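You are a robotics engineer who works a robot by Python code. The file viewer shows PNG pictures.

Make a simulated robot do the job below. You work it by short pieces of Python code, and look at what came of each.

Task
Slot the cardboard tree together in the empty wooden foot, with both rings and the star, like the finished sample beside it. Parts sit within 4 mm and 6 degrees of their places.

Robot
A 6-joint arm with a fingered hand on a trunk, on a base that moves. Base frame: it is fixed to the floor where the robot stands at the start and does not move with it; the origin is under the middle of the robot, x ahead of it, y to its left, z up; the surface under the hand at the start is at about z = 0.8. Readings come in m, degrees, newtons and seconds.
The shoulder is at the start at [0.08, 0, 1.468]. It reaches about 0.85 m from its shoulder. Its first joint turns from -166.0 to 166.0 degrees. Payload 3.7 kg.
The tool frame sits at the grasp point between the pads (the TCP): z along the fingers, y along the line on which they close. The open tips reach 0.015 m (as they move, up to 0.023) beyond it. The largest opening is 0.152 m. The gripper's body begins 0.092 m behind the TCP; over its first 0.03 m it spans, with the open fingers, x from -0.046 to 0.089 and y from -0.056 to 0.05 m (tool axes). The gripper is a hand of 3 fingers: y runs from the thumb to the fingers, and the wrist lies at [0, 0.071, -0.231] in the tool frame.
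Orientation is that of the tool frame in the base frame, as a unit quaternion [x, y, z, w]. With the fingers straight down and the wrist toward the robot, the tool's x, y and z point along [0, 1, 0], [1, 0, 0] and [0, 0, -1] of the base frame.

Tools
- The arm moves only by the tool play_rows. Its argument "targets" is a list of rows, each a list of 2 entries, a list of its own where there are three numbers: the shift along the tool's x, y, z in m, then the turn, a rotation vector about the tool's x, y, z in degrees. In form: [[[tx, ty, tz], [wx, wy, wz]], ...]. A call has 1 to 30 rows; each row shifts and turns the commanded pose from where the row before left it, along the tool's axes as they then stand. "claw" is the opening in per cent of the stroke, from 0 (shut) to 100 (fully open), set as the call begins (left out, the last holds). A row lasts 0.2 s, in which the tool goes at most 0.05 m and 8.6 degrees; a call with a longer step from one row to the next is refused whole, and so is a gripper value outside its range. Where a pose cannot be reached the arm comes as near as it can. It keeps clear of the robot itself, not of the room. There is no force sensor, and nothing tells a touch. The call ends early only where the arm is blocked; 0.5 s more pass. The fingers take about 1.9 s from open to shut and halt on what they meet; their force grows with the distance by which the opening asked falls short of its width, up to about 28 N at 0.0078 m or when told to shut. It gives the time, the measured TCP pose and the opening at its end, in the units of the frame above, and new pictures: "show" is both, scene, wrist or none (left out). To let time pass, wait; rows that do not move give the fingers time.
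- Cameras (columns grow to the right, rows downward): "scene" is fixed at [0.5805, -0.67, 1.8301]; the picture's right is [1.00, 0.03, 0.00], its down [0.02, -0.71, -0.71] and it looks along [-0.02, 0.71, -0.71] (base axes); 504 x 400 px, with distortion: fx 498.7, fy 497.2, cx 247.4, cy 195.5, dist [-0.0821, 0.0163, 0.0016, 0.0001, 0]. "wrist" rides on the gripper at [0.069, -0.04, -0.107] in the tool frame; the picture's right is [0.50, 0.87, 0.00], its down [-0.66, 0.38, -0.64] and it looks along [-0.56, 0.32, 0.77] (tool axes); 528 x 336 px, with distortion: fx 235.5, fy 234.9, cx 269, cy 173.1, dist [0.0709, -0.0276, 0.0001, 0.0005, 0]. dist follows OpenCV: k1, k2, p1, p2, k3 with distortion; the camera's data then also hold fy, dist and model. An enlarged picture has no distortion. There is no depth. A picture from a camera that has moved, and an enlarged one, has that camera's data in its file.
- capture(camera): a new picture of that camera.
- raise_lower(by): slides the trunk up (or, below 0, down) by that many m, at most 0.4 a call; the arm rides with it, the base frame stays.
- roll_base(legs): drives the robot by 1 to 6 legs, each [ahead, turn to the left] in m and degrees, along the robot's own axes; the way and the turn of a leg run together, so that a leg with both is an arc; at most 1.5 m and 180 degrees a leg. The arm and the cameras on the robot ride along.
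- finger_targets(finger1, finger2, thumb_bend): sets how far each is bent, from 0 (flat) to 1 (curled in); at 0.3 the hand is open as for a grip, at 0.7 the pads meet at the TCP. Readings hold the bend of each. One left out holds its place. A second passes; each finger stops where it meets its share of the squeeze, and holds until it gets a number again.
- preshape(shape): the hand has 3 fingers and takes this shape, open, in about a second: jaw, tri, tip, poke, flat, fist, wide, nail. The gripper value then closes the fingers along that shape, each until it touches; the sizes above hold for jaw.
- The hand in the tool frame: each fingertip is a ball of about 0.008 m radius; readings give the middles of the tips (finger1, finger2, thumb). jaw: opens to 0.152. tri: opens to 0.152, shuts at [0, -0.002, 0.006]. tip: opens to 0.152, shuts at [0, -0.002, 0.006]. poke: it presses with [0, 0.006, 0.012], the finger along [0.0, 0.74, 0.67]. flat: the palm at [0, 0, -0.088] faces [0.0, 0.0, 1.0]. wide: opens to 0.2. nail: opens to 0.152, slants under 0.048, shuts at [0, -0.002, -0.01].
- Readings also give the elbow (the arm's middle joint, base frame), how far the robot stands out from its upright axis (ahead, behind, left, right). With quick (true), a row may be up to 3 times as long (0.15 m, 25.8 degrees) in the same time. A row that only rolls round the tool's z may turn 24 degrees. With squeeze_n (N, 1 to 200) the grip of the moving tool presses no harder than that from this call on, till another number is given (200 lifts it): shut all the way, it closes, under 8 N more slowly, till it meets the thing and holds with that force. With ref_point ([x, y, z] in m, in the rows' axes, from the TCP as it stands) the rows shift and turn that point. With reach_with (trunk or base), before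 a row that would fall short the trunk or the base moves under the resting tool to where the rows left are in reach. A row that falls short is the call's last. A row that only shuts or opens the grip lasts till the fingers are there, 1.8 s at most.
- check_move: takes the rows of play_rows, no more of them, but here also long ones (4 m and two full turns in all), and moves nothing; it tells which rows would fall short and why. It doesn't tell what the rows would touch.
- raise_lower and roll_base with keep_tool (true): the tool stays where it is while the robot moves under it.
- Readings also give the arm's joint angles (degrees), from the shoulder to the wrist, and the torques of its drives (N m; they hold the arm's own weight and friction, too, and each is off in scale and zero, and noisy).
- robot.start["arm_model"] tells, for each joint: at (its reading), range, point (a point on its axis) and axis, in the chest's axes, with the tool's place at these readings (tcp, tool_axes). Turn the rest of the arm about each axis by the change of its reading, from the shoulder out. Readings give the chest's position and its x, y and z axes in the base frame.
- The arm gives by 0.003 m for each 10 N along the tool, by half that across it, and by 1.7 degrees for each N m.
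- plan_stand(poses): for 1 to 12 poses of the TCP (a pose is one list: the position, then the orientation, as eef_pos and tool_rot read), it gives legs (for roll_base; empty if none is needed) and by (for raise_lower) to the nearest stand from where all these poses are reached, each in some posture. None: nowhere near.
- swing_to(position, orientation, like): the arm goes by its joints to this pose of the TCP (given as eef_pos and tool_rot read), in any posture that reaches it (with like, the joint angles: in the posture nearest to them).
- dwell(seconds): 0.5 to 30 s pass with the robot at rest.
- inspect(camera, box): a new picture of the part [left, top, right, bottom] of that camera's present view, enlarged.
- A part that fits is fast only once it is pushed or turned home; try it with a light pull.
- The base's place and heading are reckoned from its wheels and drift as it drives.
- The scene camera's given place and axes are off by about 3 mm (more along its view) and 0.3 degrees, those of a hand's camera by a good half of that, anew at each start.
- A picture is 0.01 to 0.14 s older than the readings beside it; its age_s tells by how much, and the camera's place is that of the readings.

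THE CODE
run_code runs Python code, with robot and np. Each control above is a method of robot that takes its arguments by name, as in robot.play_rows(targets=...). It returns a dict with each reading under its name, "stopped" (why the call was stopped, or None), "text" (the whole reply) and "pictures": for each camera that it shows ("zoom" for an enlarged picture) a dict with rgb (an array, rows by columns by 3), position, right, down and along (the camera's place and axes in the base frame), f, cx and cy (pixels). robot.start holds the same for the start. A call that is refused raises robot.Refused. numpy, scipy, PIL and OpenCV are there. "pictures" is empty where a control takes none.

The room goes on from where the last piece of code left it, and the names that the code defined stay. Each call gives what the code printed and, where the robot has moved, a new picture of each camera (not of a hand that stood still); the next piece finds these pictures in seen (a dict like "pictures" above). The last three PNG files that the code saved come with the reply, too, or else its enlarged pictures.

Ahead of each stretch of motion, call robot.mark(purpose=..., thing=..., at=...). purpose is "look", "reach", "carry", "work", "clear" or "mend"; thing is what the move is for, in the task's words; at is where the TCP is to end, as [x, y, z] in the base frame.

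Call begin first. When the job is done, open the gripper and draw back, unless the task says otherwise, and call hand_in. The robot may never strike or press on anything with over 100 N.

Request:
begin()

```text
The code runs in /workdir/runs/start0.
t: 0.0
eef_pos: [0.2353, 0.4379, 0.9868]
tool_rot: [0.707, 0.707, 0.0, 0.001]
grip_width: 0.1519
shape: jaw
bend: [0.3, 0.3, 0.3]
fingertips: [[0.0734, 0.0415, 0.0057], [-0.0731, 0.042, 0.0063], [0.0001, -0.0842, 0.0061]]
joint angles: [-62.8, 36.0, 0.0, 62.9, 38.8, -114.1, 74.3]
joint torques: [0.79, 16.36, -0.17, 5.2, 0.5, -0.2, -0.01]
elbow: [0.1842, 0.2045, 1.2121]
trunk travel left (down, up): [-0.828, 0.012]
robot x, y, heading: [0.0019, -0.0011, -0.2]
stands out: [0.363, 0.268, 0.534, 0.304]
chest position: [0.0009, 0.0005, 1.4669]
chest axes: [[1.0, 0.0, 0.0], [0.0, 1.0, -0.0002], [0.0, 0.0002, 1.0]]
at 0 s; pictures: scene, wrist
```

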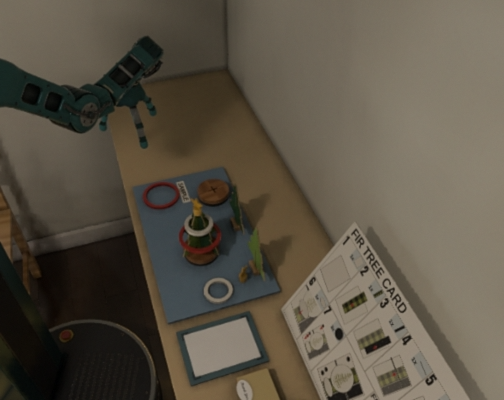

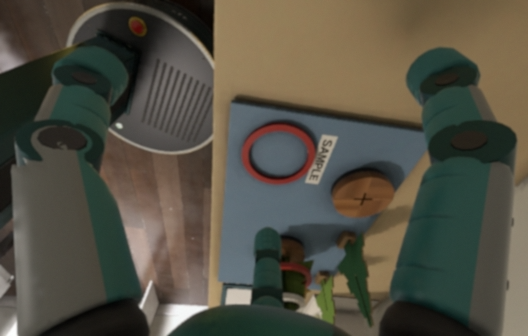

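```python
print(robot.start.keys())
for k,v in robot.start.items():
    if k!='pictures': print(k,v)
for c,p in robot.start['pictures'].items():
    print(c,{k:v for k,v in p.items() if k!='rgb'})
r=robot.inspect(camera='scene',box=[130,160,290,320])
print(r['text'])
print({k:v for k,v in r['pictures']['zoom'].items() if k!='rgb'}, r['pictures']['zoom']['rgb'].shape)
r=robot.inspect(camera='scene',box=[275,215,475,400])
```

```text
dict_keys(['stopped', 'text', 't', 'eef_pos', 'tool_rot', 'grip_width', 'shape', 'bend', 'fingertips', 'joint angles', 'joint torques', 'elbow', 'trunk travel left (down, up)', 'robot x, y, heading', 'stands out', 'chest position', 'chest axes', 'pictures', 'arm_model'])
stopped None
text t: 0.0
eef_pos: [0.2353, 0.4379, 0.9868]
tool_rot: [0.707, 0.707, 0.0, 0.001]
grip_width: 0.1519
shape: jaw
bend: [0.3, 0.3, 0.3]
fingertips: [[0.0734, 0.0415, 0.0057], [-0.0731, 0.042, 0.0063], [0.0001, -0.0842, 0.0061]]
joint angles: [-62.8, 36.0, 0.0, 62.9, 38.8, -114.1, 74.3]
joint torques: [0.79, 16.36, -0.17, 5.2, 0.5, -0.2, -0.01]
elbow: [0.1842, 0.2045, 1.2121]
trunk travel left (down, up): [-0.828, 0.012]
robot x, y, heading: [0.0019, -0.0011, -0.2]
stands out: [0.363, 0.268, 0.534, 0.304]
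chest position: [0.0009, 0.0005, 1.4669]
chest axes: [[1.0, 0.0, 0.0], [0.0, 1.0, -0.0002], [0.0, 0.0002, 1.0]]
t 0.0
eef_pos [0.2353, 0.4379, 0.9868]
tool_rot [0.707, 0.707, 0.0, 0.001]
grip_width 0.1519
shape jaw
bend [0.3, 0.3, 0.3]
fingertips [[0.0734, 0.0415, 0.0057], [-0.0731, 0.042, 0.0063], [0.0001, -0.0842, 0.0061]]
joint angles [-62.8, 36.0, 0.0, 62.9, 38.8, -114.1, 74.3]
joint torques [0.79, 16.36, -0.17, 5.2, 0.5, -0.2, -0.01]
elbow [0.1842, 0.2045, 1.2121]
trunk travel left (down, up) [-0.828, 0.012]
robot x, y, heading [0.0019, -0.0011, -0.2]
stands out [0.363, 0.268, 0.534, 0.304]
chest position [0.0009, 0.0005, 1.4669]
chest axes [[1.0, 0.0, 0.0], [0.0, 1.0, -0.0002], [0.0, 0.0002, 1.0]]
arm_model {'at': [-62.77, 35.97, 0.0, 62.94, 38.78, -114.15, 74.31], 'range': [[-164.0, 164.0], [-66.0, 124.0], [0.0, 0.0], [2.0, 147.0], [-164.0, 164.0], [-115.0, 55.0], [-172.0, 172.0]], 'point': [[0.08, -0.0002, 0.0983], [0.08, -0.0002, 0.0001], [0.1075, 0.0533, -0.0828], [0.1847, 0.2033, -0.2555], [0.225, 0.2817, -0.2772], [0.3055, 0.438, -0.2496], [0.2605, 0.438, -0.3033]], 'axis': [[0.0, 0.0002, -1.0], [0.8892, -0.4575, -0.0001], [0.0, 0.0, 0.0], [0.8892, -0.4575, -0.0001], [0.452, 0.8785, 0.1549], [0.7375, -0.2703, -0.6188], [-0.6427, 0.0001, -0.7661]], 'slides': [False, False, False, False, False, False, False], 'tcp': [0.2348, 0.4381, -0.4802], 'tool_axes': [[0.0, 1.0, 0.0002], [1.0, 0.0, 0.0001], [0.0001, 0.0002, -1.0]]}
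scene {'position': array([ 0.5805, -0.67  ,  1.8301]), 'right': array([0.9997, 0.0256, 0.    ]), 'down': array([ 0.0181, -0.7061, -0.7079]), 'along': array([-0.0182,  0.7077, -0.7063]), 'f': 498.7, 'cx': 247.4, 'cy': 195.5, 'fy': 497.2, 'dist': array([-0.0821,  0.0163,  0.0016,  0.0001,  0.    ]), 'model': 'radial', 'age_s': 0.084}
wrist {'position': array([0.197 , 0.5066, 1.0951]), 'right': array([ 0.8654,  0.5011, -0.    ]), 'down': array([ 0.3837, -0.6626,  0.6432]), 'along': array([ 0.3223, -0.5566, -0.7657]), 'f': 235.5, 'cx': 269.0, 'cy': 173.1, 'fy': 234.9, 'dist': array([ 0.0709, -0.0276,  0.0001,  0.0005,  0.    ]), 'model': 'radial', 'age_s': 0.077}
2.45 times; it has an f, cx and cy of its own
{'position': array([ 0.5805, -0.67  ,  1.8301]), 'right': array([0.9997, 0.0256, 0.    ]), 'down': array([ 0.0181, -0.7061, -0.7079]), 'along': array([-0.0182,  0.7077, -0.7063]), 'f': 1219.4, 'cx': 344.3, 'cy': 87.6, 'age_s': 0.084} (396, 504, 3)
at 0 s; pictures: 002_zoom.png, 003_zoom.png
```

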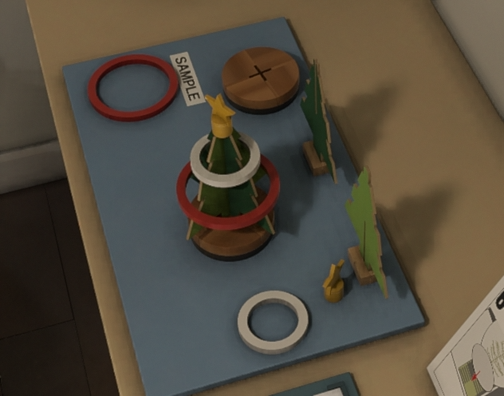

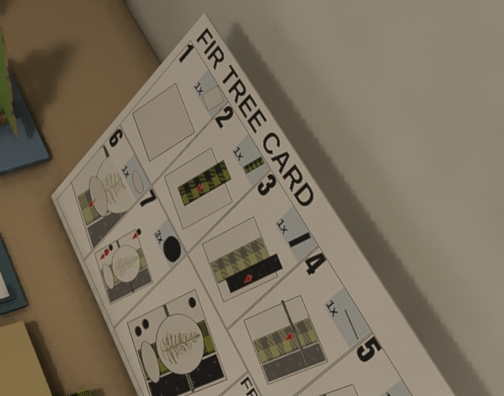

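```python
from PIL import Image
import cv2
def zoom(cam,box,name=None,scale=2):
    r=robot.inspect(camera=cam,box=box)
    p=r['pictures']['zoom']
    if name:
        im=Image.fromarray(p['rgb'])
        im=im.resize((im.width*scale,im.height*scale),Image.LANCZOS)
        im.save(name)
    return p
zs1=zoom('scene',[165,190,245,270],'a.png')
zs2=zoom('scene',[195,170,275,250],'b.png')
zs3=zoom('scene',[200,225,285,310],'c.png')
for z in (zs1,zs2,zs3): print(z['f'],z['cx'],z['cy'],z['rgb'].shape)
```

```text
2450.5 461.0 27.3 (396, 504, 3)
2455.8 313.1 126.0 (396, 504, 3)
2303.6 274.6 -136.9 (396, 504, 3)
at 0 s; pictures: a.png, b.png, c.png
```

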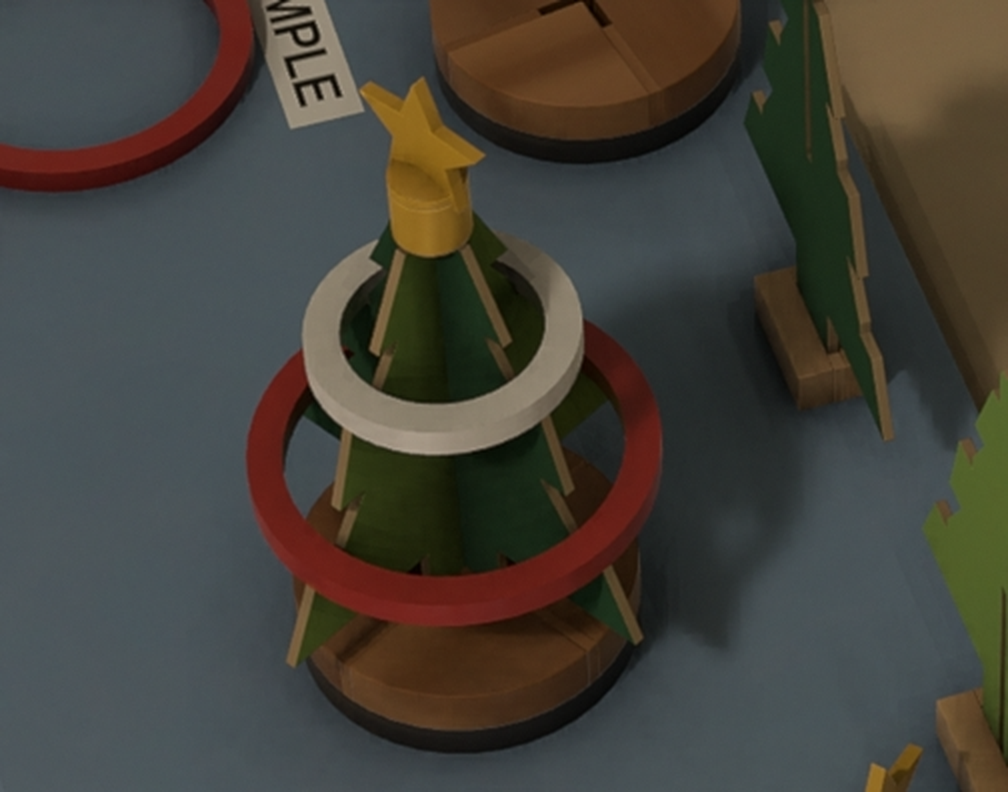

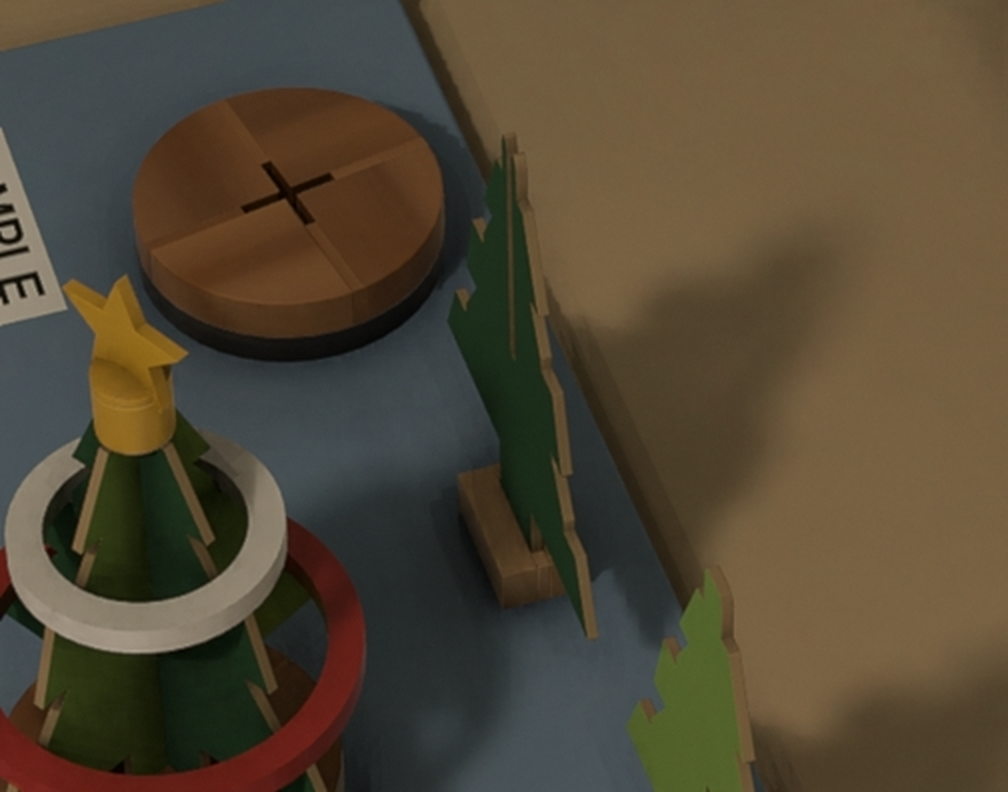

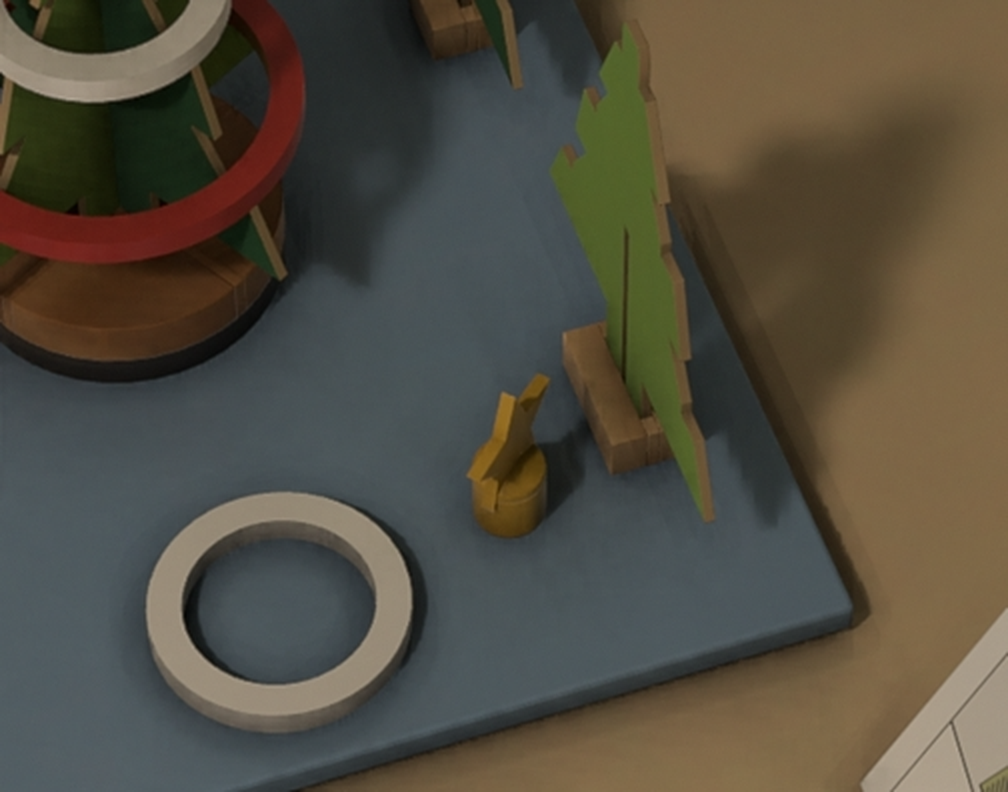

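```python
zw1=zoom('wrist',[310,150,420,240],'a.png')
zw2=zoom('wrist',[270,220,400,336],'b.png')
zw3=zoom('wrist',[215,90,365,210],'c.png')
for z in (zw1,zw2,zw3): print(z['f'],z['cx'],z['cy'],z['rgb'].shape,z['position'],z['right'],z['down'],z['along'])
```

```text
878.9 -87.0 86.2 (335, 528, 3) [0.197  0.5066 1.0951] [ 0.8654  0.5011 -0.    ] [ 0.3837 -0.6626  0.6432] [ 0.3223 -0.5566 -0.7657]
697.8 72.6 -136.6 (335, 528, 3) [0.197  0.5066 1.0951] [ 0.8654  0.5011 -0.    ] [ 0.3837 -0.6626  0.6432] [ 0.3223 -0.5566 -0.7657]
659.8 206.4 231.4 (335, 528, 3) [0.197  0.5066 1.0951] [ 0.8654  0.5011 -0.    ] [ 0.3837 -0.6626  0.6432] [ 0.3223 -0.5566 -0.7657]
at 0 s; pictures: a.png, b.png, c.png
```

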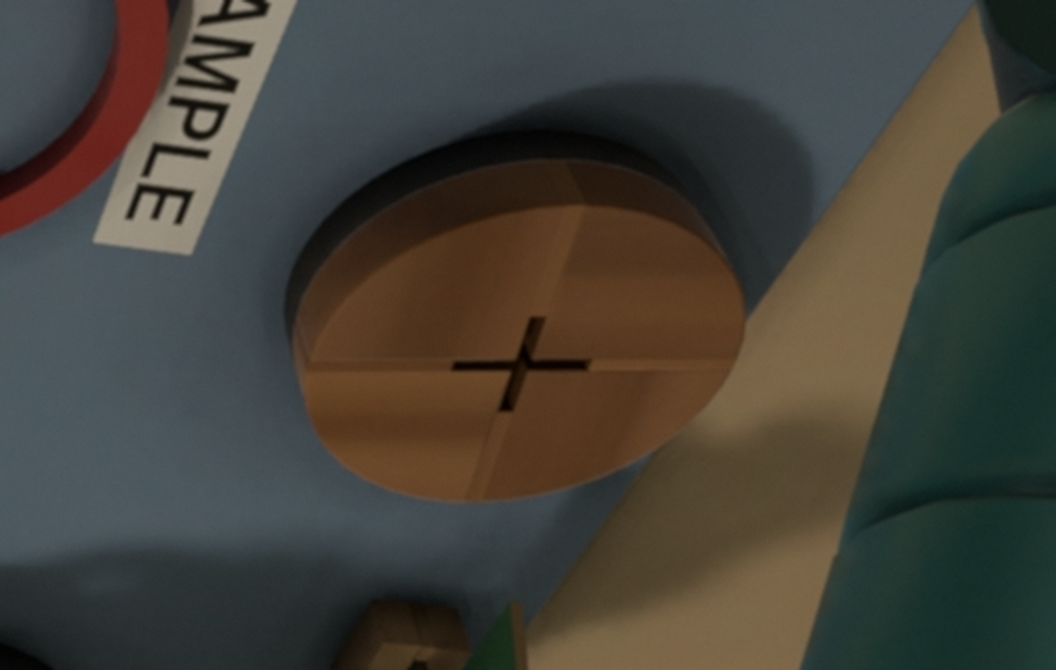

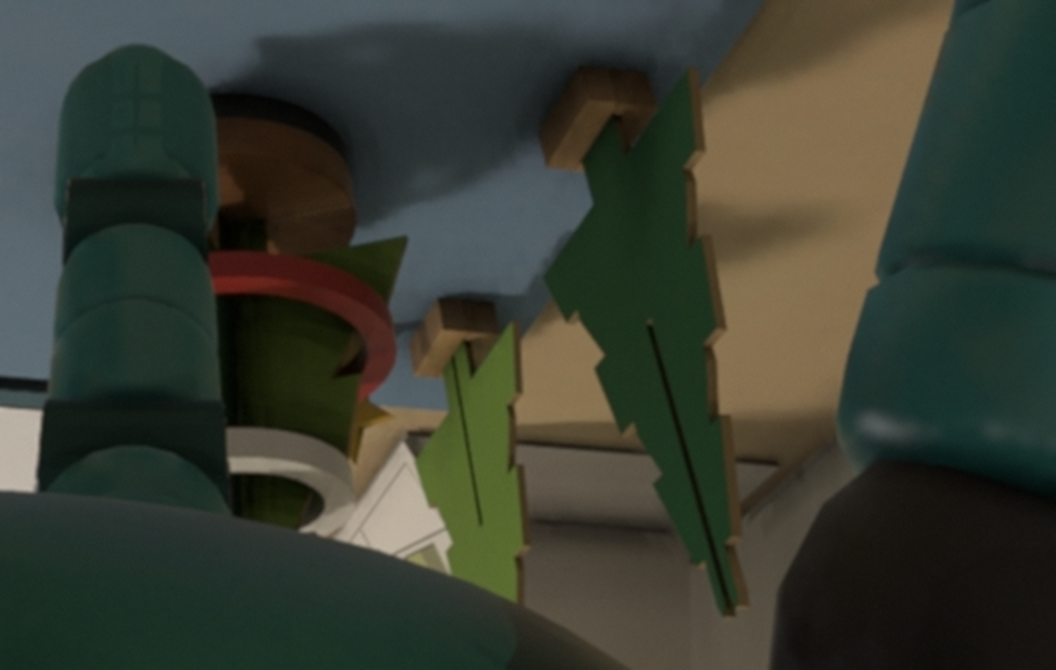

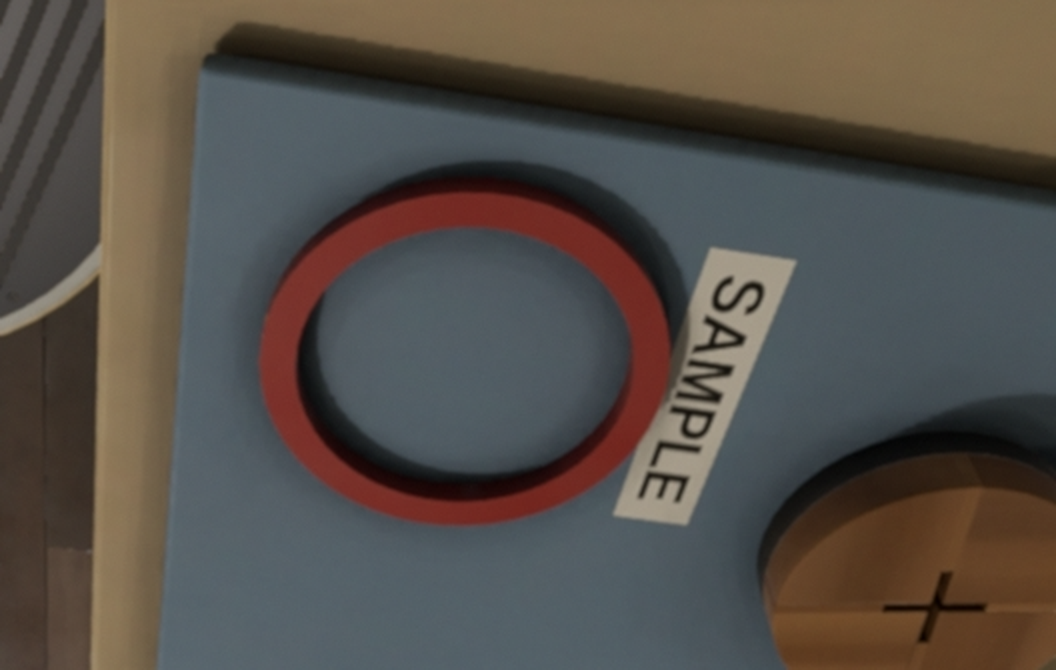

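```python
from scipy.spatial.transform import Rotation as Rot
from scipy.optimize import least_squares
np.set_printoptions(precision=4,suppress=True)
def camR(p): return np.array([p['right'],p['down'],p['along']])
def ray(p,u,v,s=1):
    u=(u+0.5)/s-0.5; v=(v+0.5)/s-0.5
    if 'dist' in p:
        K=np.array([[p['f'],0,p['cx']],[0,p.get('fy',p['f']),p['cy']],[0,0,1]])
        x,y=cv2.undistortPoints(np.array([[[u,v]]],float),K,np.array(p['dist']))[0,0]
    else:
        x=(u-p['cx'])/p['f'];y=(v-p['cy'])/p['f']
    d=camR(p).T@np.array([x,y,1.]); return np.array(p['position']),d/np.linalg.norm(d)
def proj(p,X,s=1):
    X=np.atleast_2d(X); c=(X-p['position'])@camR(p).T
    x=c[:,0]/c[:,2];y=c[:,1]/c[:,2]
    if 'dist' in p:
        k1,k2,p1,p2,k3=p['dist'];r2=x*x+y*y;g=1+k1*r2+k2*r2*r2+k3*r2**3
        x,y=x*g+2*p1*x*y+p2*(r2+2*x*x),y*g+p1*(r2+2*y*y)+2*p2*x*y
    uv=np.c_[p['f']*x+p['cx'],p.get('fy',p['f'])*y+p['cy']]
    return (uv+0.5)*s-0.5
def tri(*rays):
    A=np.zeros((3,3));b=np.zeros(3)
    for o,d in rays:
        M=np.eye(3)-np.outer(d,d);A+=M;b+=M@o
    X=np.linalg.solve(A,b)
    return X,[round(float(np.linalg.norm(np.cross(X-o,d)))*1000,2) for o,d in rays]
def onz(r,z):
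    o,d=r; return o+d*(z-o[2])/d[2]
def onplane(r,P,n):
    o,d=r; return o+d*np.dot(np.array(P)-o,n)/np.dot(d,n)
for nm,a,b in [('c',(288,193),(522,365)),('e1',(267,163),(537,317)),('e2',(310,222),(505,410)),('e3',(244,210),(453,367)),('e4',(332,177),(590,365)),
  ('r1',(226,99),(585,205)),('r2',(356,289),(474,500)),('r3',(152,248),(310,365)),('r4',(420,142),(735,363))]:
    print(nm,tri(ray(zs2,*a,2),ray(zw1,*b,2)))
for nm,a,b in [('far',(450,320),(691,70)),('near',(587,638),(545,275)),('slot',(513,357),(650,320)),('top',(508,137),(728,613))]:
    print(nm,tri(ray(zs2,*a,2),ray(zw2,*b,2)))
print('label',tri(ray(zs1,291,128,2),ray(zw3,614,516,2)),tri(ray(zs1,363,111,2),ray(zw3,688,525,2)))
```

```text
c (array([0.457 , 0.347 , 0.8379]), [1.09, 1.09])
e1 (array([0.4498, 0.3591, 0.838 ]), [0.81, 0.81])
e2 (array([0.4641, 0.335 , 0.838 ]), [0.88, 0.88])
e3 (array([0.4448, 0.3394, 0.8381]), [1.02, 1.02])
e4 (array([0.4693, 0.3542, 0.8379]), [1.16, 1.16])
r1 (array([0.4356, 0.3861, 0.838 ]), [0.91, 0.91])
r2 (array([0.4794, 0.309 , 0.8377]), [1.29, 1.29])
r3 (array([0.4195, 0.3241, 0.837 ]), [0.87, 0.87])
r4 (array([0.4943, 0.3699, 0.8381]), [1.62, 1.62])
far (array([0.507 , 0.2905, 0.8444]), [1.0, 1.0])
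near (array([0.5492, 0.1759, 0.843 ]), [1.25, 1.25])
slot (array([0.5279, 0.233 , 0.8899]), [1.06, 1.06])
top (array([0.5268, 0.2339, 0.9683]), [0.46, 0.46])
label (array([0.3736, 0.314 , 0.8145]), [1.29, 1.29]) (array([0.3939, 0.3218, 0.8144]), [1.59, 1.59])
at 0 s; pictures: none, as the robot has not moved
```

```python
def rectify(p,O,ex,ey,xr,yr,res=0.00025,grid=0.01,gain=1.6):
    xs=np.arange(xr[0],xr[1],res);ys=np.arange(yr[1],yr[0],-res)
    X,Y=np.meshgrid(xs,ys)
    P=np.array(O)+X.reshape(-1,1)*np.array(ex)+Y.reshape(-1,1)*np.array(ey)
    uv=proj(p,P).astype(np.float32)
    im=cv2.remap(p['rgb'],uv[:,0].reshape(X.shape),uv[:,1].reshape(X.shape),cv2.INTER_CUBIC)
    im=np.clip(im.astype(float)*gain,0,255).astype(np.uint8)
    if grid:
        ov=im.copy()
        for g in np.arange(np.ceil(xr[0]/grid-1e-6),xr[1]/grid):
            c=int(round((g*grid-xr[0])/res));cv2.line(ov,(c,0),(c,im.shape[0]),(255,255,255) if g else (255,0,0),1)
            cv2.putText(im,str(int(round(g*grid*1000))),(c+2,10),0,0.33,(255,255,0),1);cv2.putText(ov,str(int(round(g*grid*1000))),(c+2,10),0,0.33,(255,255,0),1)
        for g in np.arange(np.ceil(yr[0]/grid-1e-6),yr[1]/grid):
            c=int(round((yr[1]-g*grid)/res));cv2.line(ov,(0,c),(im.shape[1],c),(255,255,255) if g else (255,0,0),1)
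            cv2.putText(im,str(int(round(g*grid*1000))),(2,c-2),0,0.33,(255,255,0),1);cv2.putText(ov,str(int(round(g*grid*1000))),(2,c-2),0,0.33,(255,255,0),1)
        im=cv2.addWeighted(im,0.78,ov,0.22,0)
    return im
def save(im,name): Image.fromarray(im).save(name)
def dirv(a): return np.array([np.cos(np.radians(a)),np.sin(np.radians(a)),0])
Z=np.array([0,0,1.])
i1=rectify(zw2,[0.5279,0.2335,0],dirv(110.2),Z,(-0.075,0.075),(0.80,0.985))
i2=rectify(zs2,[0.5272,0.2333,0],dirv(110.2),Z,(-0.075,0.075),(0.80,0.985))
save(np.hstack([i1,i2]),'a.png')
zs4=zoom('scene',[140,160,290,310])
i3=rectify(zs4,[0,0,0.8145],[1,0,0],[0,1,0],(0.26,0.66),(-0.03,0.45),res=0.0005,grid=0.02)
save(i3,'b.png')
for nm,a,b in [('slot',(626,230),(481,525)),('near',(707,519),(419,455)),('far',(552,175),(513,323))]:
    print(nm,tri(ray(zs3,*a,2),ray(zw2,*b,2)))
```

```text
slot (array([0.5815, 0.0875, 0.8902]), [0.81, 0.81])
near (array([0.6041, 0.0321, 0.841 ]), [1.03, 1.03])
far (array([0.5611, 0.1442, 0.8435]), [1.16, 1.16])
at 0 s; pictures: a.png, b.png
```

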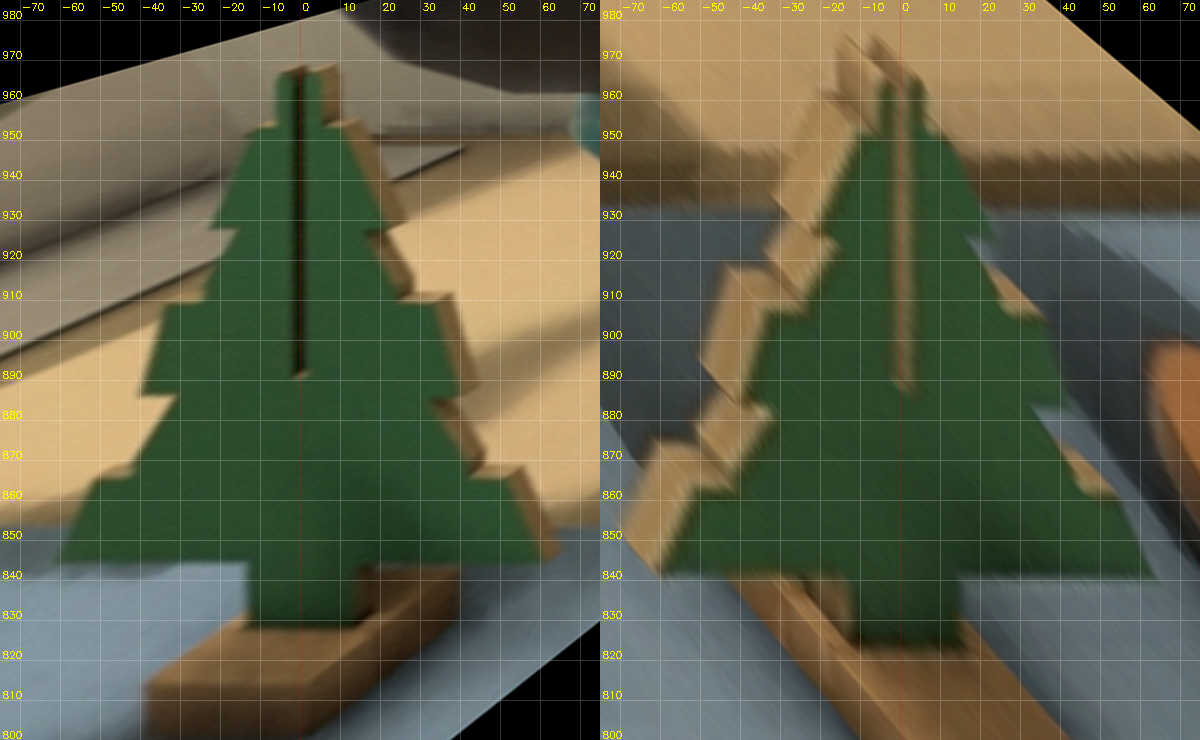

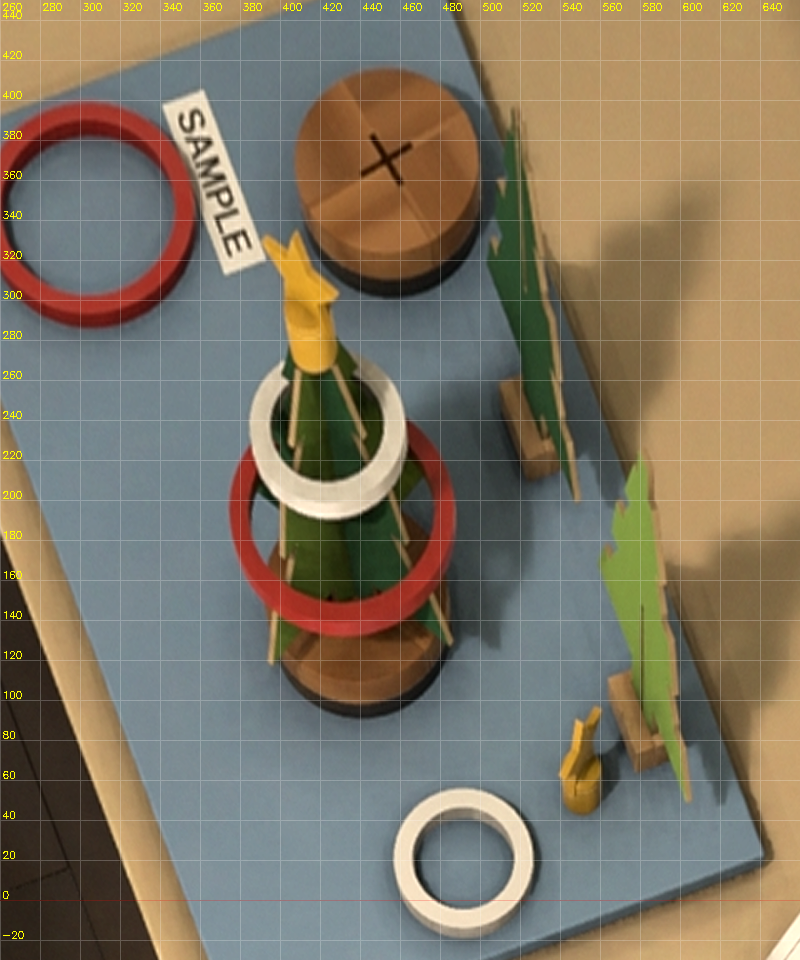

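```python
S0=robot.start['pictures']['scene'];W0=robot.start['pictures']['wrist']
for uv in [(228,68),(330,238),(108,110),(165,360)]: print(onz(ray(S0,*uv),0.8))
am=robot.start['arm_model']
AT=np.array(am['at']);PT=np.array(am['point']);AX=np.array(am['axis']);RG=np.array(am['range'])
TA=np.array(am['tool_axes']).T
def fk(q,chest=np.array([0.0009,0.0005,1.4669]),pts=False):
    R=np.eye(3);t=np.zeros(3);out=[]
    for i in range(7):
        out.append(R@PT[i]+t+chest)
        if i==2: continue
        Ri=Rot.from_rotvec(AX[i]/np.linalg.norm(AX[i])*np.radians(q[i]-AT[i])).as_matrix()
        t=t+R@(PT[i]-Ri@PT[i]);R=R@Ri
    if pts: return np.array(out)
    return R@np.array(am['tcp'])+t+chest,R@TA
def Rdown(psi):
    return np.array([dirv(psi+90),dirv(psi),[0,0,-1]]).T
IDX=[0,1,3,4,5,6]
def ik(P,R,q0,chest):
    def f(x):
        q=np.zeros(7);q[IDX]=x;p,r=fk(q,chest)
        return np.r_[(p-P),0.2*Rot.from_matrix(r@R.T).as_rotvec()]
    x0=np.clip(np.array(q0)[IDX],RG[IDX,0]+.01,RG[IDX,1]-.01)
    s=least_squares(f,x0,bounds=(RG[IDX,0],RG[IDX,1]),x_scale=50,max_nfev=60)
    q=np.zeros(7);q[IDX]=s.x
    return q,np.linalg.norm(s.fun)
rng=np.random.default_rng(0)
def allik(P,R,chest,n=8):
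    sols=[]
    for k in range(n):
        q0=np.array([-30,30,0,70,rng.uniform(-150,150),rng.uniform(-100,40),rng.uniform(-160,160)])
        q,e=ik(np.array(P),R,q0,chest)
        if e<1e-4 and not any(np.abs(q-s).max()<2 for s in sols): sols.append(q)
    return sols
import time;t0=time.time()
for dz in (0,-0.15):
  ch=np.array([0.0009,0.0005,1.4669+dz])
  for nm,P,ps in [('dark',[0.529,0.234,0.945],[20,200]),('light',[0.583,0.088,0.945],[21,201]),('foot',[0.457,0.347,0.95],[31,121,211,301]),('high',[0.457,0.347,1.12],[31,121,211,301])]:
    for psi in ps:
        print(dz,nm,psi,[np.round(s[IDX]).astype(int).tolist() for s in allik(P,Rdown(psi),ch,5)])
print(time.time()-t0)
```

```text
[0.4585 1.0792 0.8   ]
[0.7811 0.205  0.8   ]
[0.0446 0.7838 0.8   ]
[ 0.3849 -0.1591  0.8   ]
0 dark 20 []
0 dark 200 [[-29, 24, 75, -7, -59, -170]]
0 light 21 []
0 light 201 [[-8, 25, 73, 10, -59, 165]]
0 foot 31 []
0 foot 121 [[-50, 50, 27, -37, -92, -67]]
0 foot 211 [[-45, 25, 74, -10, -60, -165]]
0 foot 301 [[-35, 39, 49, 40, -86, 92]]
0 high 31 []
0 high 121 []
0 high 211 [[-45, 34, 97, -9, -92, -170]]
0 high 301 [[-35, 44, 78, 44, -111, 114]]
-0.15 dark 20 []
-0.15 dark 200 []
-0.15 light 21 []
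-0.15 light 201 [[-8, 32, 95, 8, -88, 170]]
-0.15 foot 31 []
-0.15 foot 121 []
-0.15 foot 211 [[-45, 33, 95, -9, -88, -169]]
-0.15 foot 301 [[-35, 42, 76, 43, -109, 112]]
-0.15 high 31 []
-0.15 high 121 []
-0.15 high 211 []
-0.15 high 301 []
8.567278861999512
at 0 s; pictures: none, as the robot has not moved
```

```python
def crop(p,X,half,name=None,scale=5,gain=1.6):
    u,v=proj(p,X)[0];u=int(round(u));v=int(round(v))
    u0=max(u-half,0);v0=max(v-half,0)
    im=p['rgb'][v0:v+half,u0:u+half]
    im=cv2.resize(im,None,fx=scale,fy=scale,interpolation=cv2.INTER_CUBIC)
    im=np.clip(im.astype(float)*gain,0,255).astype(np.uint8)
    q=dict(p);q['rgb']=im;q['f']=p['f']*scale;q['cx']=(p['cx']-u0+0.5)*scale-0.5;q['cy']=(p['cy']-v0+0.5)*scale-0.5
    if 'fy' in p:q['fy']=p['fy']*scale
    if name: save(im,name)
    return q
def zoomat(cam,p,X,half=None):
    u,v=proj(p,X)[0]
    W,H=(504,400) if cam=='scene' else (528,336)
    hw=W/12 if half is None else half; hh=hw*H/W
    u=min(max(u,hw),W-hw);v=min(max(v,hh),H-hh)
    return robot.inspect(camera=cam,box=[int(round(u-hw)),int(round(v-hh)),int(round(u+hw)),int(round(v+hh))])['pictures']['zoom']
zstar=zoomat('scene',S0,[0.55,0.052,0.835]); zsam=zoomat('scene',S0,[0.44,0.135,0.97])
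zwhite=zoomat('scene',S0,[0.492,0.016,0.82]); zred=zoomat('scene',S0,[0.305,0.34,0.82])
print(zstar['f'],zsam['f'])
cs=crop(zstar,[0.55,0.052,0.835],70,scale=5);cs2=crop(zsam,[0.44,0.135,0.975],70,scale=5)
save(np.hstack([cs['rgb'],cs2['rgb']]),'a.png')
cw=crop(zwhite,[0.492,0.016,0.82],120,scale=3);cr=crop(zred,[0.305,0.34,0.82],120,scale=3)
save(np.hstack([cw['rgb'],cr['rgb']]),'b.png')
```

```text
2960.8 2926.9
at 0 s; pictures: a.png, b.png
```

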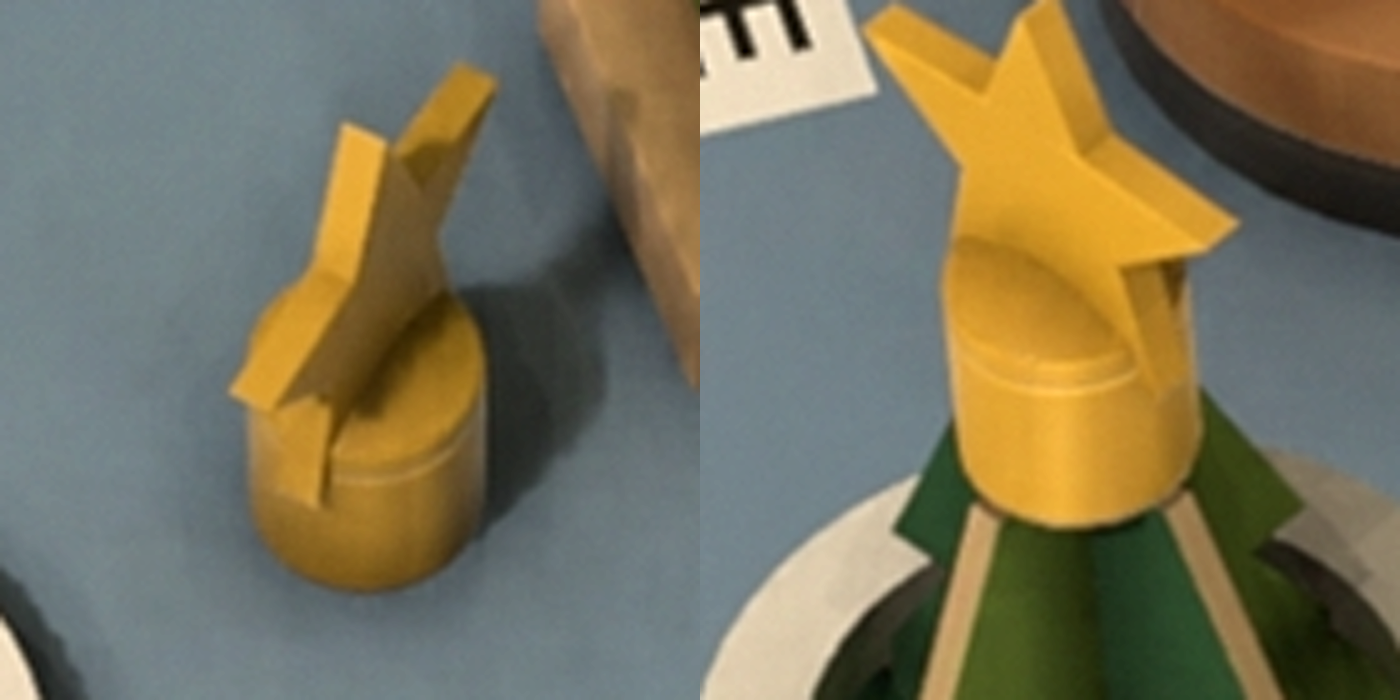

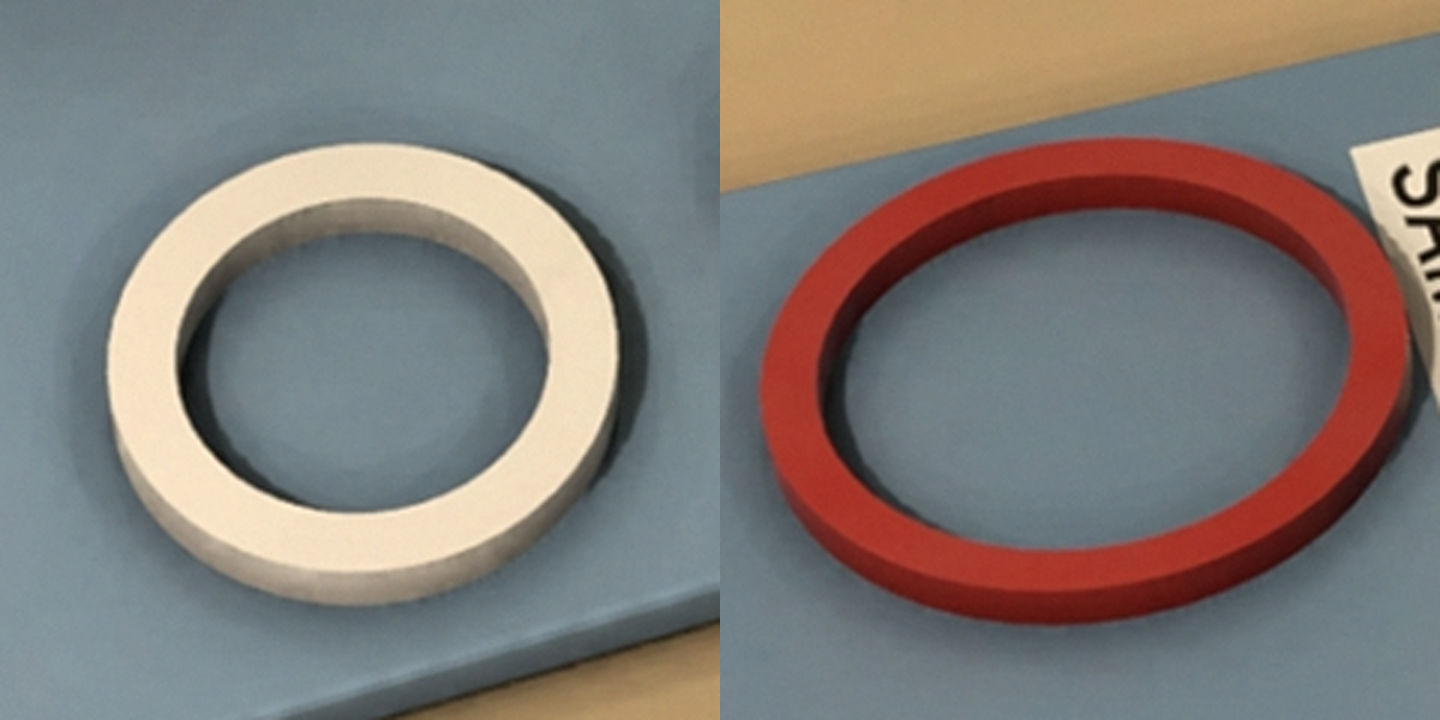

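```python
zh=zoom('scene',[60,30,190,155],'a.png')
def circ(p,pts,z,off=0):
    P=np.array([onz(ray(p,u-off,v),z)[:2] for u,v in pts])
    s=least_squares(lambda x:np.linalg.norm(P-x[:2],axis=1)-x[2],[*P.mean(0),0.03]);return s.x,s.fun*1000
for z in (0.822,):
    print('white out',circ(cw,[(108,368),(618,345),(368,142),(355,572)],z))
    print('white in',circ(cw,[(177,362),(550,348),(365,198),(360,512)],z))
    print('red out',circ(cr,[(760,385),(1409,335),(1120,138),(1055,590)],z,720))
    print('red in',circ(cr,[(817,378),(1351,340),(1118,174),(1060,549)],z,720))
def height(p,top,bot,ztop,off=0):
    A=onz(ray(p,top[0]-off,top[1]),ztop);B=onplane(ray(p,bot[0]-off,bot[1]),A,[0,1,0]);return A,B
print(height(cw,(355,572),(355,604),0.822),height(cr,(1055,590),(1055,624),0.822,720))
# star loose
A=onz(ray(cs,368,590),0.814);print('star base near',A)
for uv in [(368,480),(368,470)]: print(onplane(ray(cs,*uv),A,[0,1,0]))
print(onz(ray(cs,249,490),0.814),onz(ray(cs,486,495),0.814))
# red ring by both cams
print('red wrist',circ(zw3,[(260/2,360/2),(670/2,350/2),(470/2,191/2),(460/2,525/2)],0.822))
```

```text
white out (array([0.4924, 0.0163, 0.0346]), array([-0.0655, -0.0646,  0.0638,  0.0662]))
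white in (array([0.4925, 0.0163, 0.0253]), array([-0.0334, -0.033 ,  0.0327,  0.0337]))
red out (array([0.3062, 0.3386, 0.0525]), array([ 0.1155,  0.1174, -0.1156, -0.1172]))
red in (array([0.306 , 0.3387, 0.0434]), array([-0.0844, -0.0875,  0.0854,  0.0865]))
(array([ 0.4936, -0.0183,  0.822 ]), array([ 0.4933, -0.0183,  0.8143])) (array([0.3091, 0.2863, 0.822 ]), array([0.3081, 0.2863, 0.8141]))
star base near [0.5514 0.0433 0.814 ]
[0.5515 0.0433 0.8294]
[0.5515 0.0433 0.8308]
[0.5412 0.0531 0.814 ] [0.5609 0.0531 0.814 ]
red wrist (array([0.3086, 0.3402, 0.0523]), array([-0.063 , -0.0635,  0.0707,  0.0558]))
at 0 s; pictures: a.png
```

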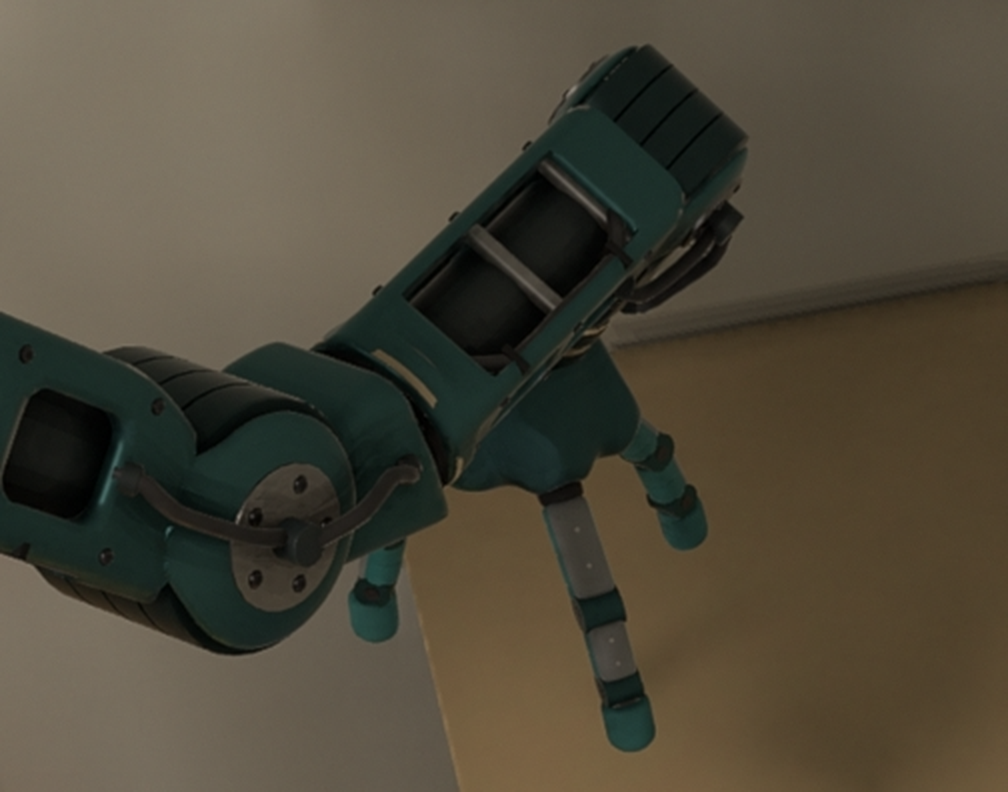

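```python
CH=np.array([0.0009,0.0005,1.4669])
def Rt(psi,th,ph=0): return Rdown(psi)@Rot.from_euler('y',th,degrees=True).as_matrix()@Rot.from_euler('x',ph,degrees=True).as_matrix()
def show(nm,P,psi,ths,dz=0):
    for th in ths:
        R=Rt(psi,th)
        res=[]
        for q0 in ([-30,30,0,70,20,-60,120],[-30,30,0,70,-20,-60,-120]):
            q,e=ik(np.array(P),R,q0,CH+[0,0,dz])
            if e<1e-4 and not any(np.abs(q[IDX]-r).max()<2 for r in res): res.append(np.round(q[IDX]).astype(int).tolist())
        print(nm,psi,th,res)
ths=[-45,-30,-15,0,15,30,45,60]
show('dark',[0.529,0.234,0.935],200,ths)
show('darkup',[0.529,0.234,0.98],200,ths)
show('foot',[0.457,0.347,0.94],211,ths)
show('foot',[0.457,0.347,0.94],301,ths)
show('light',[0.583,0.088,0.90],201,ths)
show('footup',[0.457,0.347,1.07],301,ths)
show('footup',[0.457,0.347,1.07],211,ths)
# sample tree
for nm,uv in [('dark tip',(637,640)),('light tip',(293,664))]:
    for z in (0.843,0.853): print(nm,onz(ray(zs1,*uv,2),z))
print('sample foot bottom',circ(zs1,[(306/2,672/2),(470/2,751/2),(630/2,668/2),(380/2,735/2),(570/2,725/2)],0.814))
print('empty foot bottom',circ(zs2,[(143/2,280/2),(290/2,361/2),(435/2,275/2),(200/2,338/2),(380/2,337/2)],0.814))
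print('empty foot top',circ(zs2,[(133/2,205/2),(290/2,87/2),(443/2,190/2),(290/2,305/2)],0.838))
```

```text
dark 200 -45 [[-7, 28, 51, 57, -53, 159]]
dark 200 -30 []
dark 200 -15 []
dark 200 0 [[-29, 24, 73, -7, -57, -170]]
dark 200 15 [[-36, 27, 66, -26, -59, -163]]
dark 200 30 [[-43, 32, 52, -44, -59, -153]]
dark 200 45 []
dark 200 60 []
darkup 200 -45 [[-7, 26, 65, 51, -60, 170]]
darkup 200 -30 []
darkup 200 -15 []
darkup 200 0 [[-29, 25, 81, -6, -67, -171]]
darkup 200 15 [[-36, 27, 76, -24, -68, -167]]
darkup 200 30 [[-43, 30, 65, -41, -68, -162]]
darkup 200 45 [[-48, 37, 44, -58, -67, -152]]
darkup 200 60 []
foot 211 -45 [[-23, 26, 56, 54, -51, 165]]
foot 211 -30 []
foot 211 -15 [[-37, 24, 73, 9, -55, -171]]
foot 211 0 [[-45, 25, 71, -10, -58, -164]]
foot 211 15 [[-52, 29, 63, -28, -60, -158]]
foot 211 30 [[-58, 36, 46, -46, -61, -148]]
foot 211 45 []
foot 211 60 []
foot 301 -45 []
foot 301 -30 []
foot 301 -15 []
foot 301 0 [[-35, 39, 46, 40, -84, 90]]
foot 301 15 [[-35, 26, 70, 40, -80, 87]]
foot 301 30 [[-36, 15, 81, 41, -69, 78]]
foot 301 45 [[-37, 7, 84, 47, -54, 63], [-36, 7, 84, -133, 54, -117]]
foot 301 60 [[-37, 2, 79, 64, -39, 36], [-37, 2, 79, -116, 39, -144]]
light 201 -45 []
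light 201 -30 [[5, 42, 25, 54, -51, 135]]
light 201 -15 [[-1, 30, 53, 31, -52, 152]]
light 201 0 [[-8, 26, 62, 11, -49, 163]]
light 201 15 []
light 201 30 [[-23, 25, 57, -36, -44, -171]]
light 201 45 [[-30, 30, 38, -64, -44, -150]]
light 201 60 []
footup 301 -45 []
footup 301 -30 []
footup 301 -15 [[-34, 54, 43, 42, -104, 107]]
footup 301 0 [[-35, 40, 73, 42, -105, 108]]
footup 301 15 [[-35, 30, 91, 39, -100, 103]]
footup 301 30 [[-36, 20, 103, 37, -90, 95]]
footup 301 45 [[-37, 10, 109, 38, -75, 83]]
footup 301 60 [[-37, 2, 109, 43, -57, 67]]
footup 211 -45 [[-23, 25, 86, 42, -70, -170]]
footup 211 -30 [[-29, 26, 92, 24, -76, -167]]
footup 211 -15 [[-37, 28, 94, 8, -81, -167]]
footup 211 0 [[-45, 30, 92, -9, -83, -169]]
footup 211 15 [[-52, 33, 86, -25, -84, -170]]
footup 211 30 [[-58, 35, 76, -40, -82, -169]]
footup 211 45 [[-63, 39, 61, -54, -80, -165]]
footup 211 60 [[-66, 47, 35, -69, -79, -155]]
dark tip [0.4878 0.1063 0.843 ]
dark tip [0.4887 0.0985 0.853 ]
light tip [0.4011 0.0964 0.843 ]
light tip [0.4029 0.0887 0.853 ]
sample foot bottom (array([0.4412, 0.1387, 0.0471]), array([ 0.1339, -0.1001, -0.2159, -0.2063,  0.3885]))
empty foot bottom (array([0.4563, 0.3455, 0.0437]), array([ 0.4658,  0.4801, -0.304 , -0.9419,  0.3   ]))
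empty foot top (array([0.4565, 0.3455, 0.045 ]), array([-0.2119,  0.2066, -0.2167,  0.222 ]))
at 0 s; pictures: none, as the robot has not moved
```

```python
def sol(P,psi,th,dz):
    best=None
    for q0 in ([-40,30,0,60,-30,-60,-140],[-50,45,0,40,-40,-90,-70]):
        q,e=ik(np.array(P,float),Rt(psi,th),q0,CH+[0,0,dz])
        if e<1e-4: return np.round(q[IDX]).astype(int).tolist()
    return None
for dz in (0,-0.04,-0.08,-0.12,-0.16):
    print('dz',dz)
    for th in (0,8,15):
        print('  dark',th,sol([0.529,0.234,0.93],200,th,dz),sol([0.529,0.234,0.97],200,th,dz),sol([0.457,0.347,0.97],121,th,dz),sol([0.457,0.347,0.94],121,th,dz))
    for th in (35,45):
        a=0.04
        Pl=np.array([0.583,0.088,0])+a*dirv(111);Pf=np.array([0.457,0.347,0])+a*dirv(121)
        print('  light',th,sol(Pl+Z*0.86,201,th,dz),sol(Pl+Z*0.92,201,th,dz),sol(Pf+Z*1.04,211,th,dz),sol(Pf+Z*0.87,211,th,dz))
    print('  rings',sol([0.307,0.339,0.835],166,0,dz),sol([0.492,0.016,0.835],136,0,dz),sol([0.457,0.347,1.0],166,0,dz),sol([0.551,0.053,0.835],162,0,dz))
```

```text
dz 0
  dark 0 [-29, 24, 71, -7, -56, -169] [-29, 24, 80, -6, -65, -171] [-50, 47, 38, -38, -98, -72] None
  dark 8 [-33, 25, 69, -17, -57, -166] [-33, 25, 77, -16, -65, -168] None None
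  dark 15 [-36, 27, 65, -26, -58, -162] [-36, 27, 74, -24, -66, -166] None None
  light 35 [-31, 35, 25, -64, -37, -138] [-31, 26, 57, -44, -51, -165] [-64, 40, 57, -47, -77, -158] None
  light 45 None [-35, 30, 44, -60, -51, -153] [-66, 46, 41, -57, -76, -152] None
  rings [-66, 18, 60, -41, -75, -90] [-10, 14, 67, -37, -60, -113] [-50, 33, 72, -35, -85, -119] [-10, 23, 52, -27, -42, -136]
dz -0.04
  dark 0 [-29, 24, 80, -6, -65, -171] [-29, 26, 86, -6, -72, -171] [-50, 45, 50, -39, -106, -79] [-50, 46, 42, -38, -100, -74]
  dark 8 [-33, 25, 77, -16, -65, -168] [-33, 27, 84, -15, -73, -171] [-49, 58, 21, -36, -99, -75] None
  dark 15 [-36, 27, 74, -24, -66, -166] [-36, 28, 81, -23, -73, -170] None None
  light 35 [-31, 27, 50, -48, -47, -159] None [-64, 41, 65, -46, -83, -164] None
  light 45 [-35, 33, 33, -67, -48, -143] [-35, 27, 59, -53, -58, -165] [-66, 45, 52, -55, -82, -161] None
  rings [-66, 16, 72, -40, -82, -96] [-10, 12, 78, -34, -68, -119] [-50, 34, 78, -35, -91, -124] [-10, 20, 66, -23, -52, -143]
dz -0.08
  dark 0 [-29, 26, 86, -6, -72, -171] None [-50, 45, 58, -41, -113, -84] [-50, 45, 52, -40, -108, -80]
  dark 8 [-33, 27, 84, -15, -73, -171] None [-49, 54, 40, -38, -111, -83] [-49, 56, 29, -36, -103, -78]
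  dark 15 [-36, 28, 81, -23, -73, -170] None None None
  light 35 [-31, 25, 63, -42, -55, -169] None [-64, 42, 70, -46, -88, -169] None
  light 45 [-35, 28, 53, -56, -55, -160] None [-66, 45, 60, -55, -86, -167] None
  rings [-66, 16, 82, -39, -89, -102] [-10, 11, 87, -33, -75, -124] [-50, 36, 83, -36, -97, -128] [-10, 19, 76, -21, -60, -147]
dz -0.12
  dark 0 None None None [-50, 46, 60, -42, -114, -86]
  dark 8 None None None [-49, 54, 42, -39, -112, -85]
  dark 15 None None [-48, 69, 15, -36, -107, -82] None
  light 35 None None None [-64, 42, 44, -50, -69, -149]
  light 45 [-35, 26, 65, -51, -61, -169] None None None
  rings [-66, 16, 90, -40, -96, -108] [-10, 12, 95, -32, -83, -129] [-50, 39, 86, -36, -103, -132] [-10, 20, 84, -19, -69, -150]
dz -0.16
  dark 0 None None None None
  dark 8 None None None None
  dark 15 None None None [-48, 66, 24, -37, -112, -86]
  light 35 None None None [-64, 40, 55, -48, -76, -157]
  light 45 None None None [-66, 47, 37, -58, -74, -149]
  rings [-66, 17, 96, -40, -102, -113] [-10, 14, 102, -31, -90, -133] [-50, 43, 89, -37, -108, -136] [-10, 21, 91, -18, -76, -153]
at 0 s; pictures: none, as the robot has not moved
```

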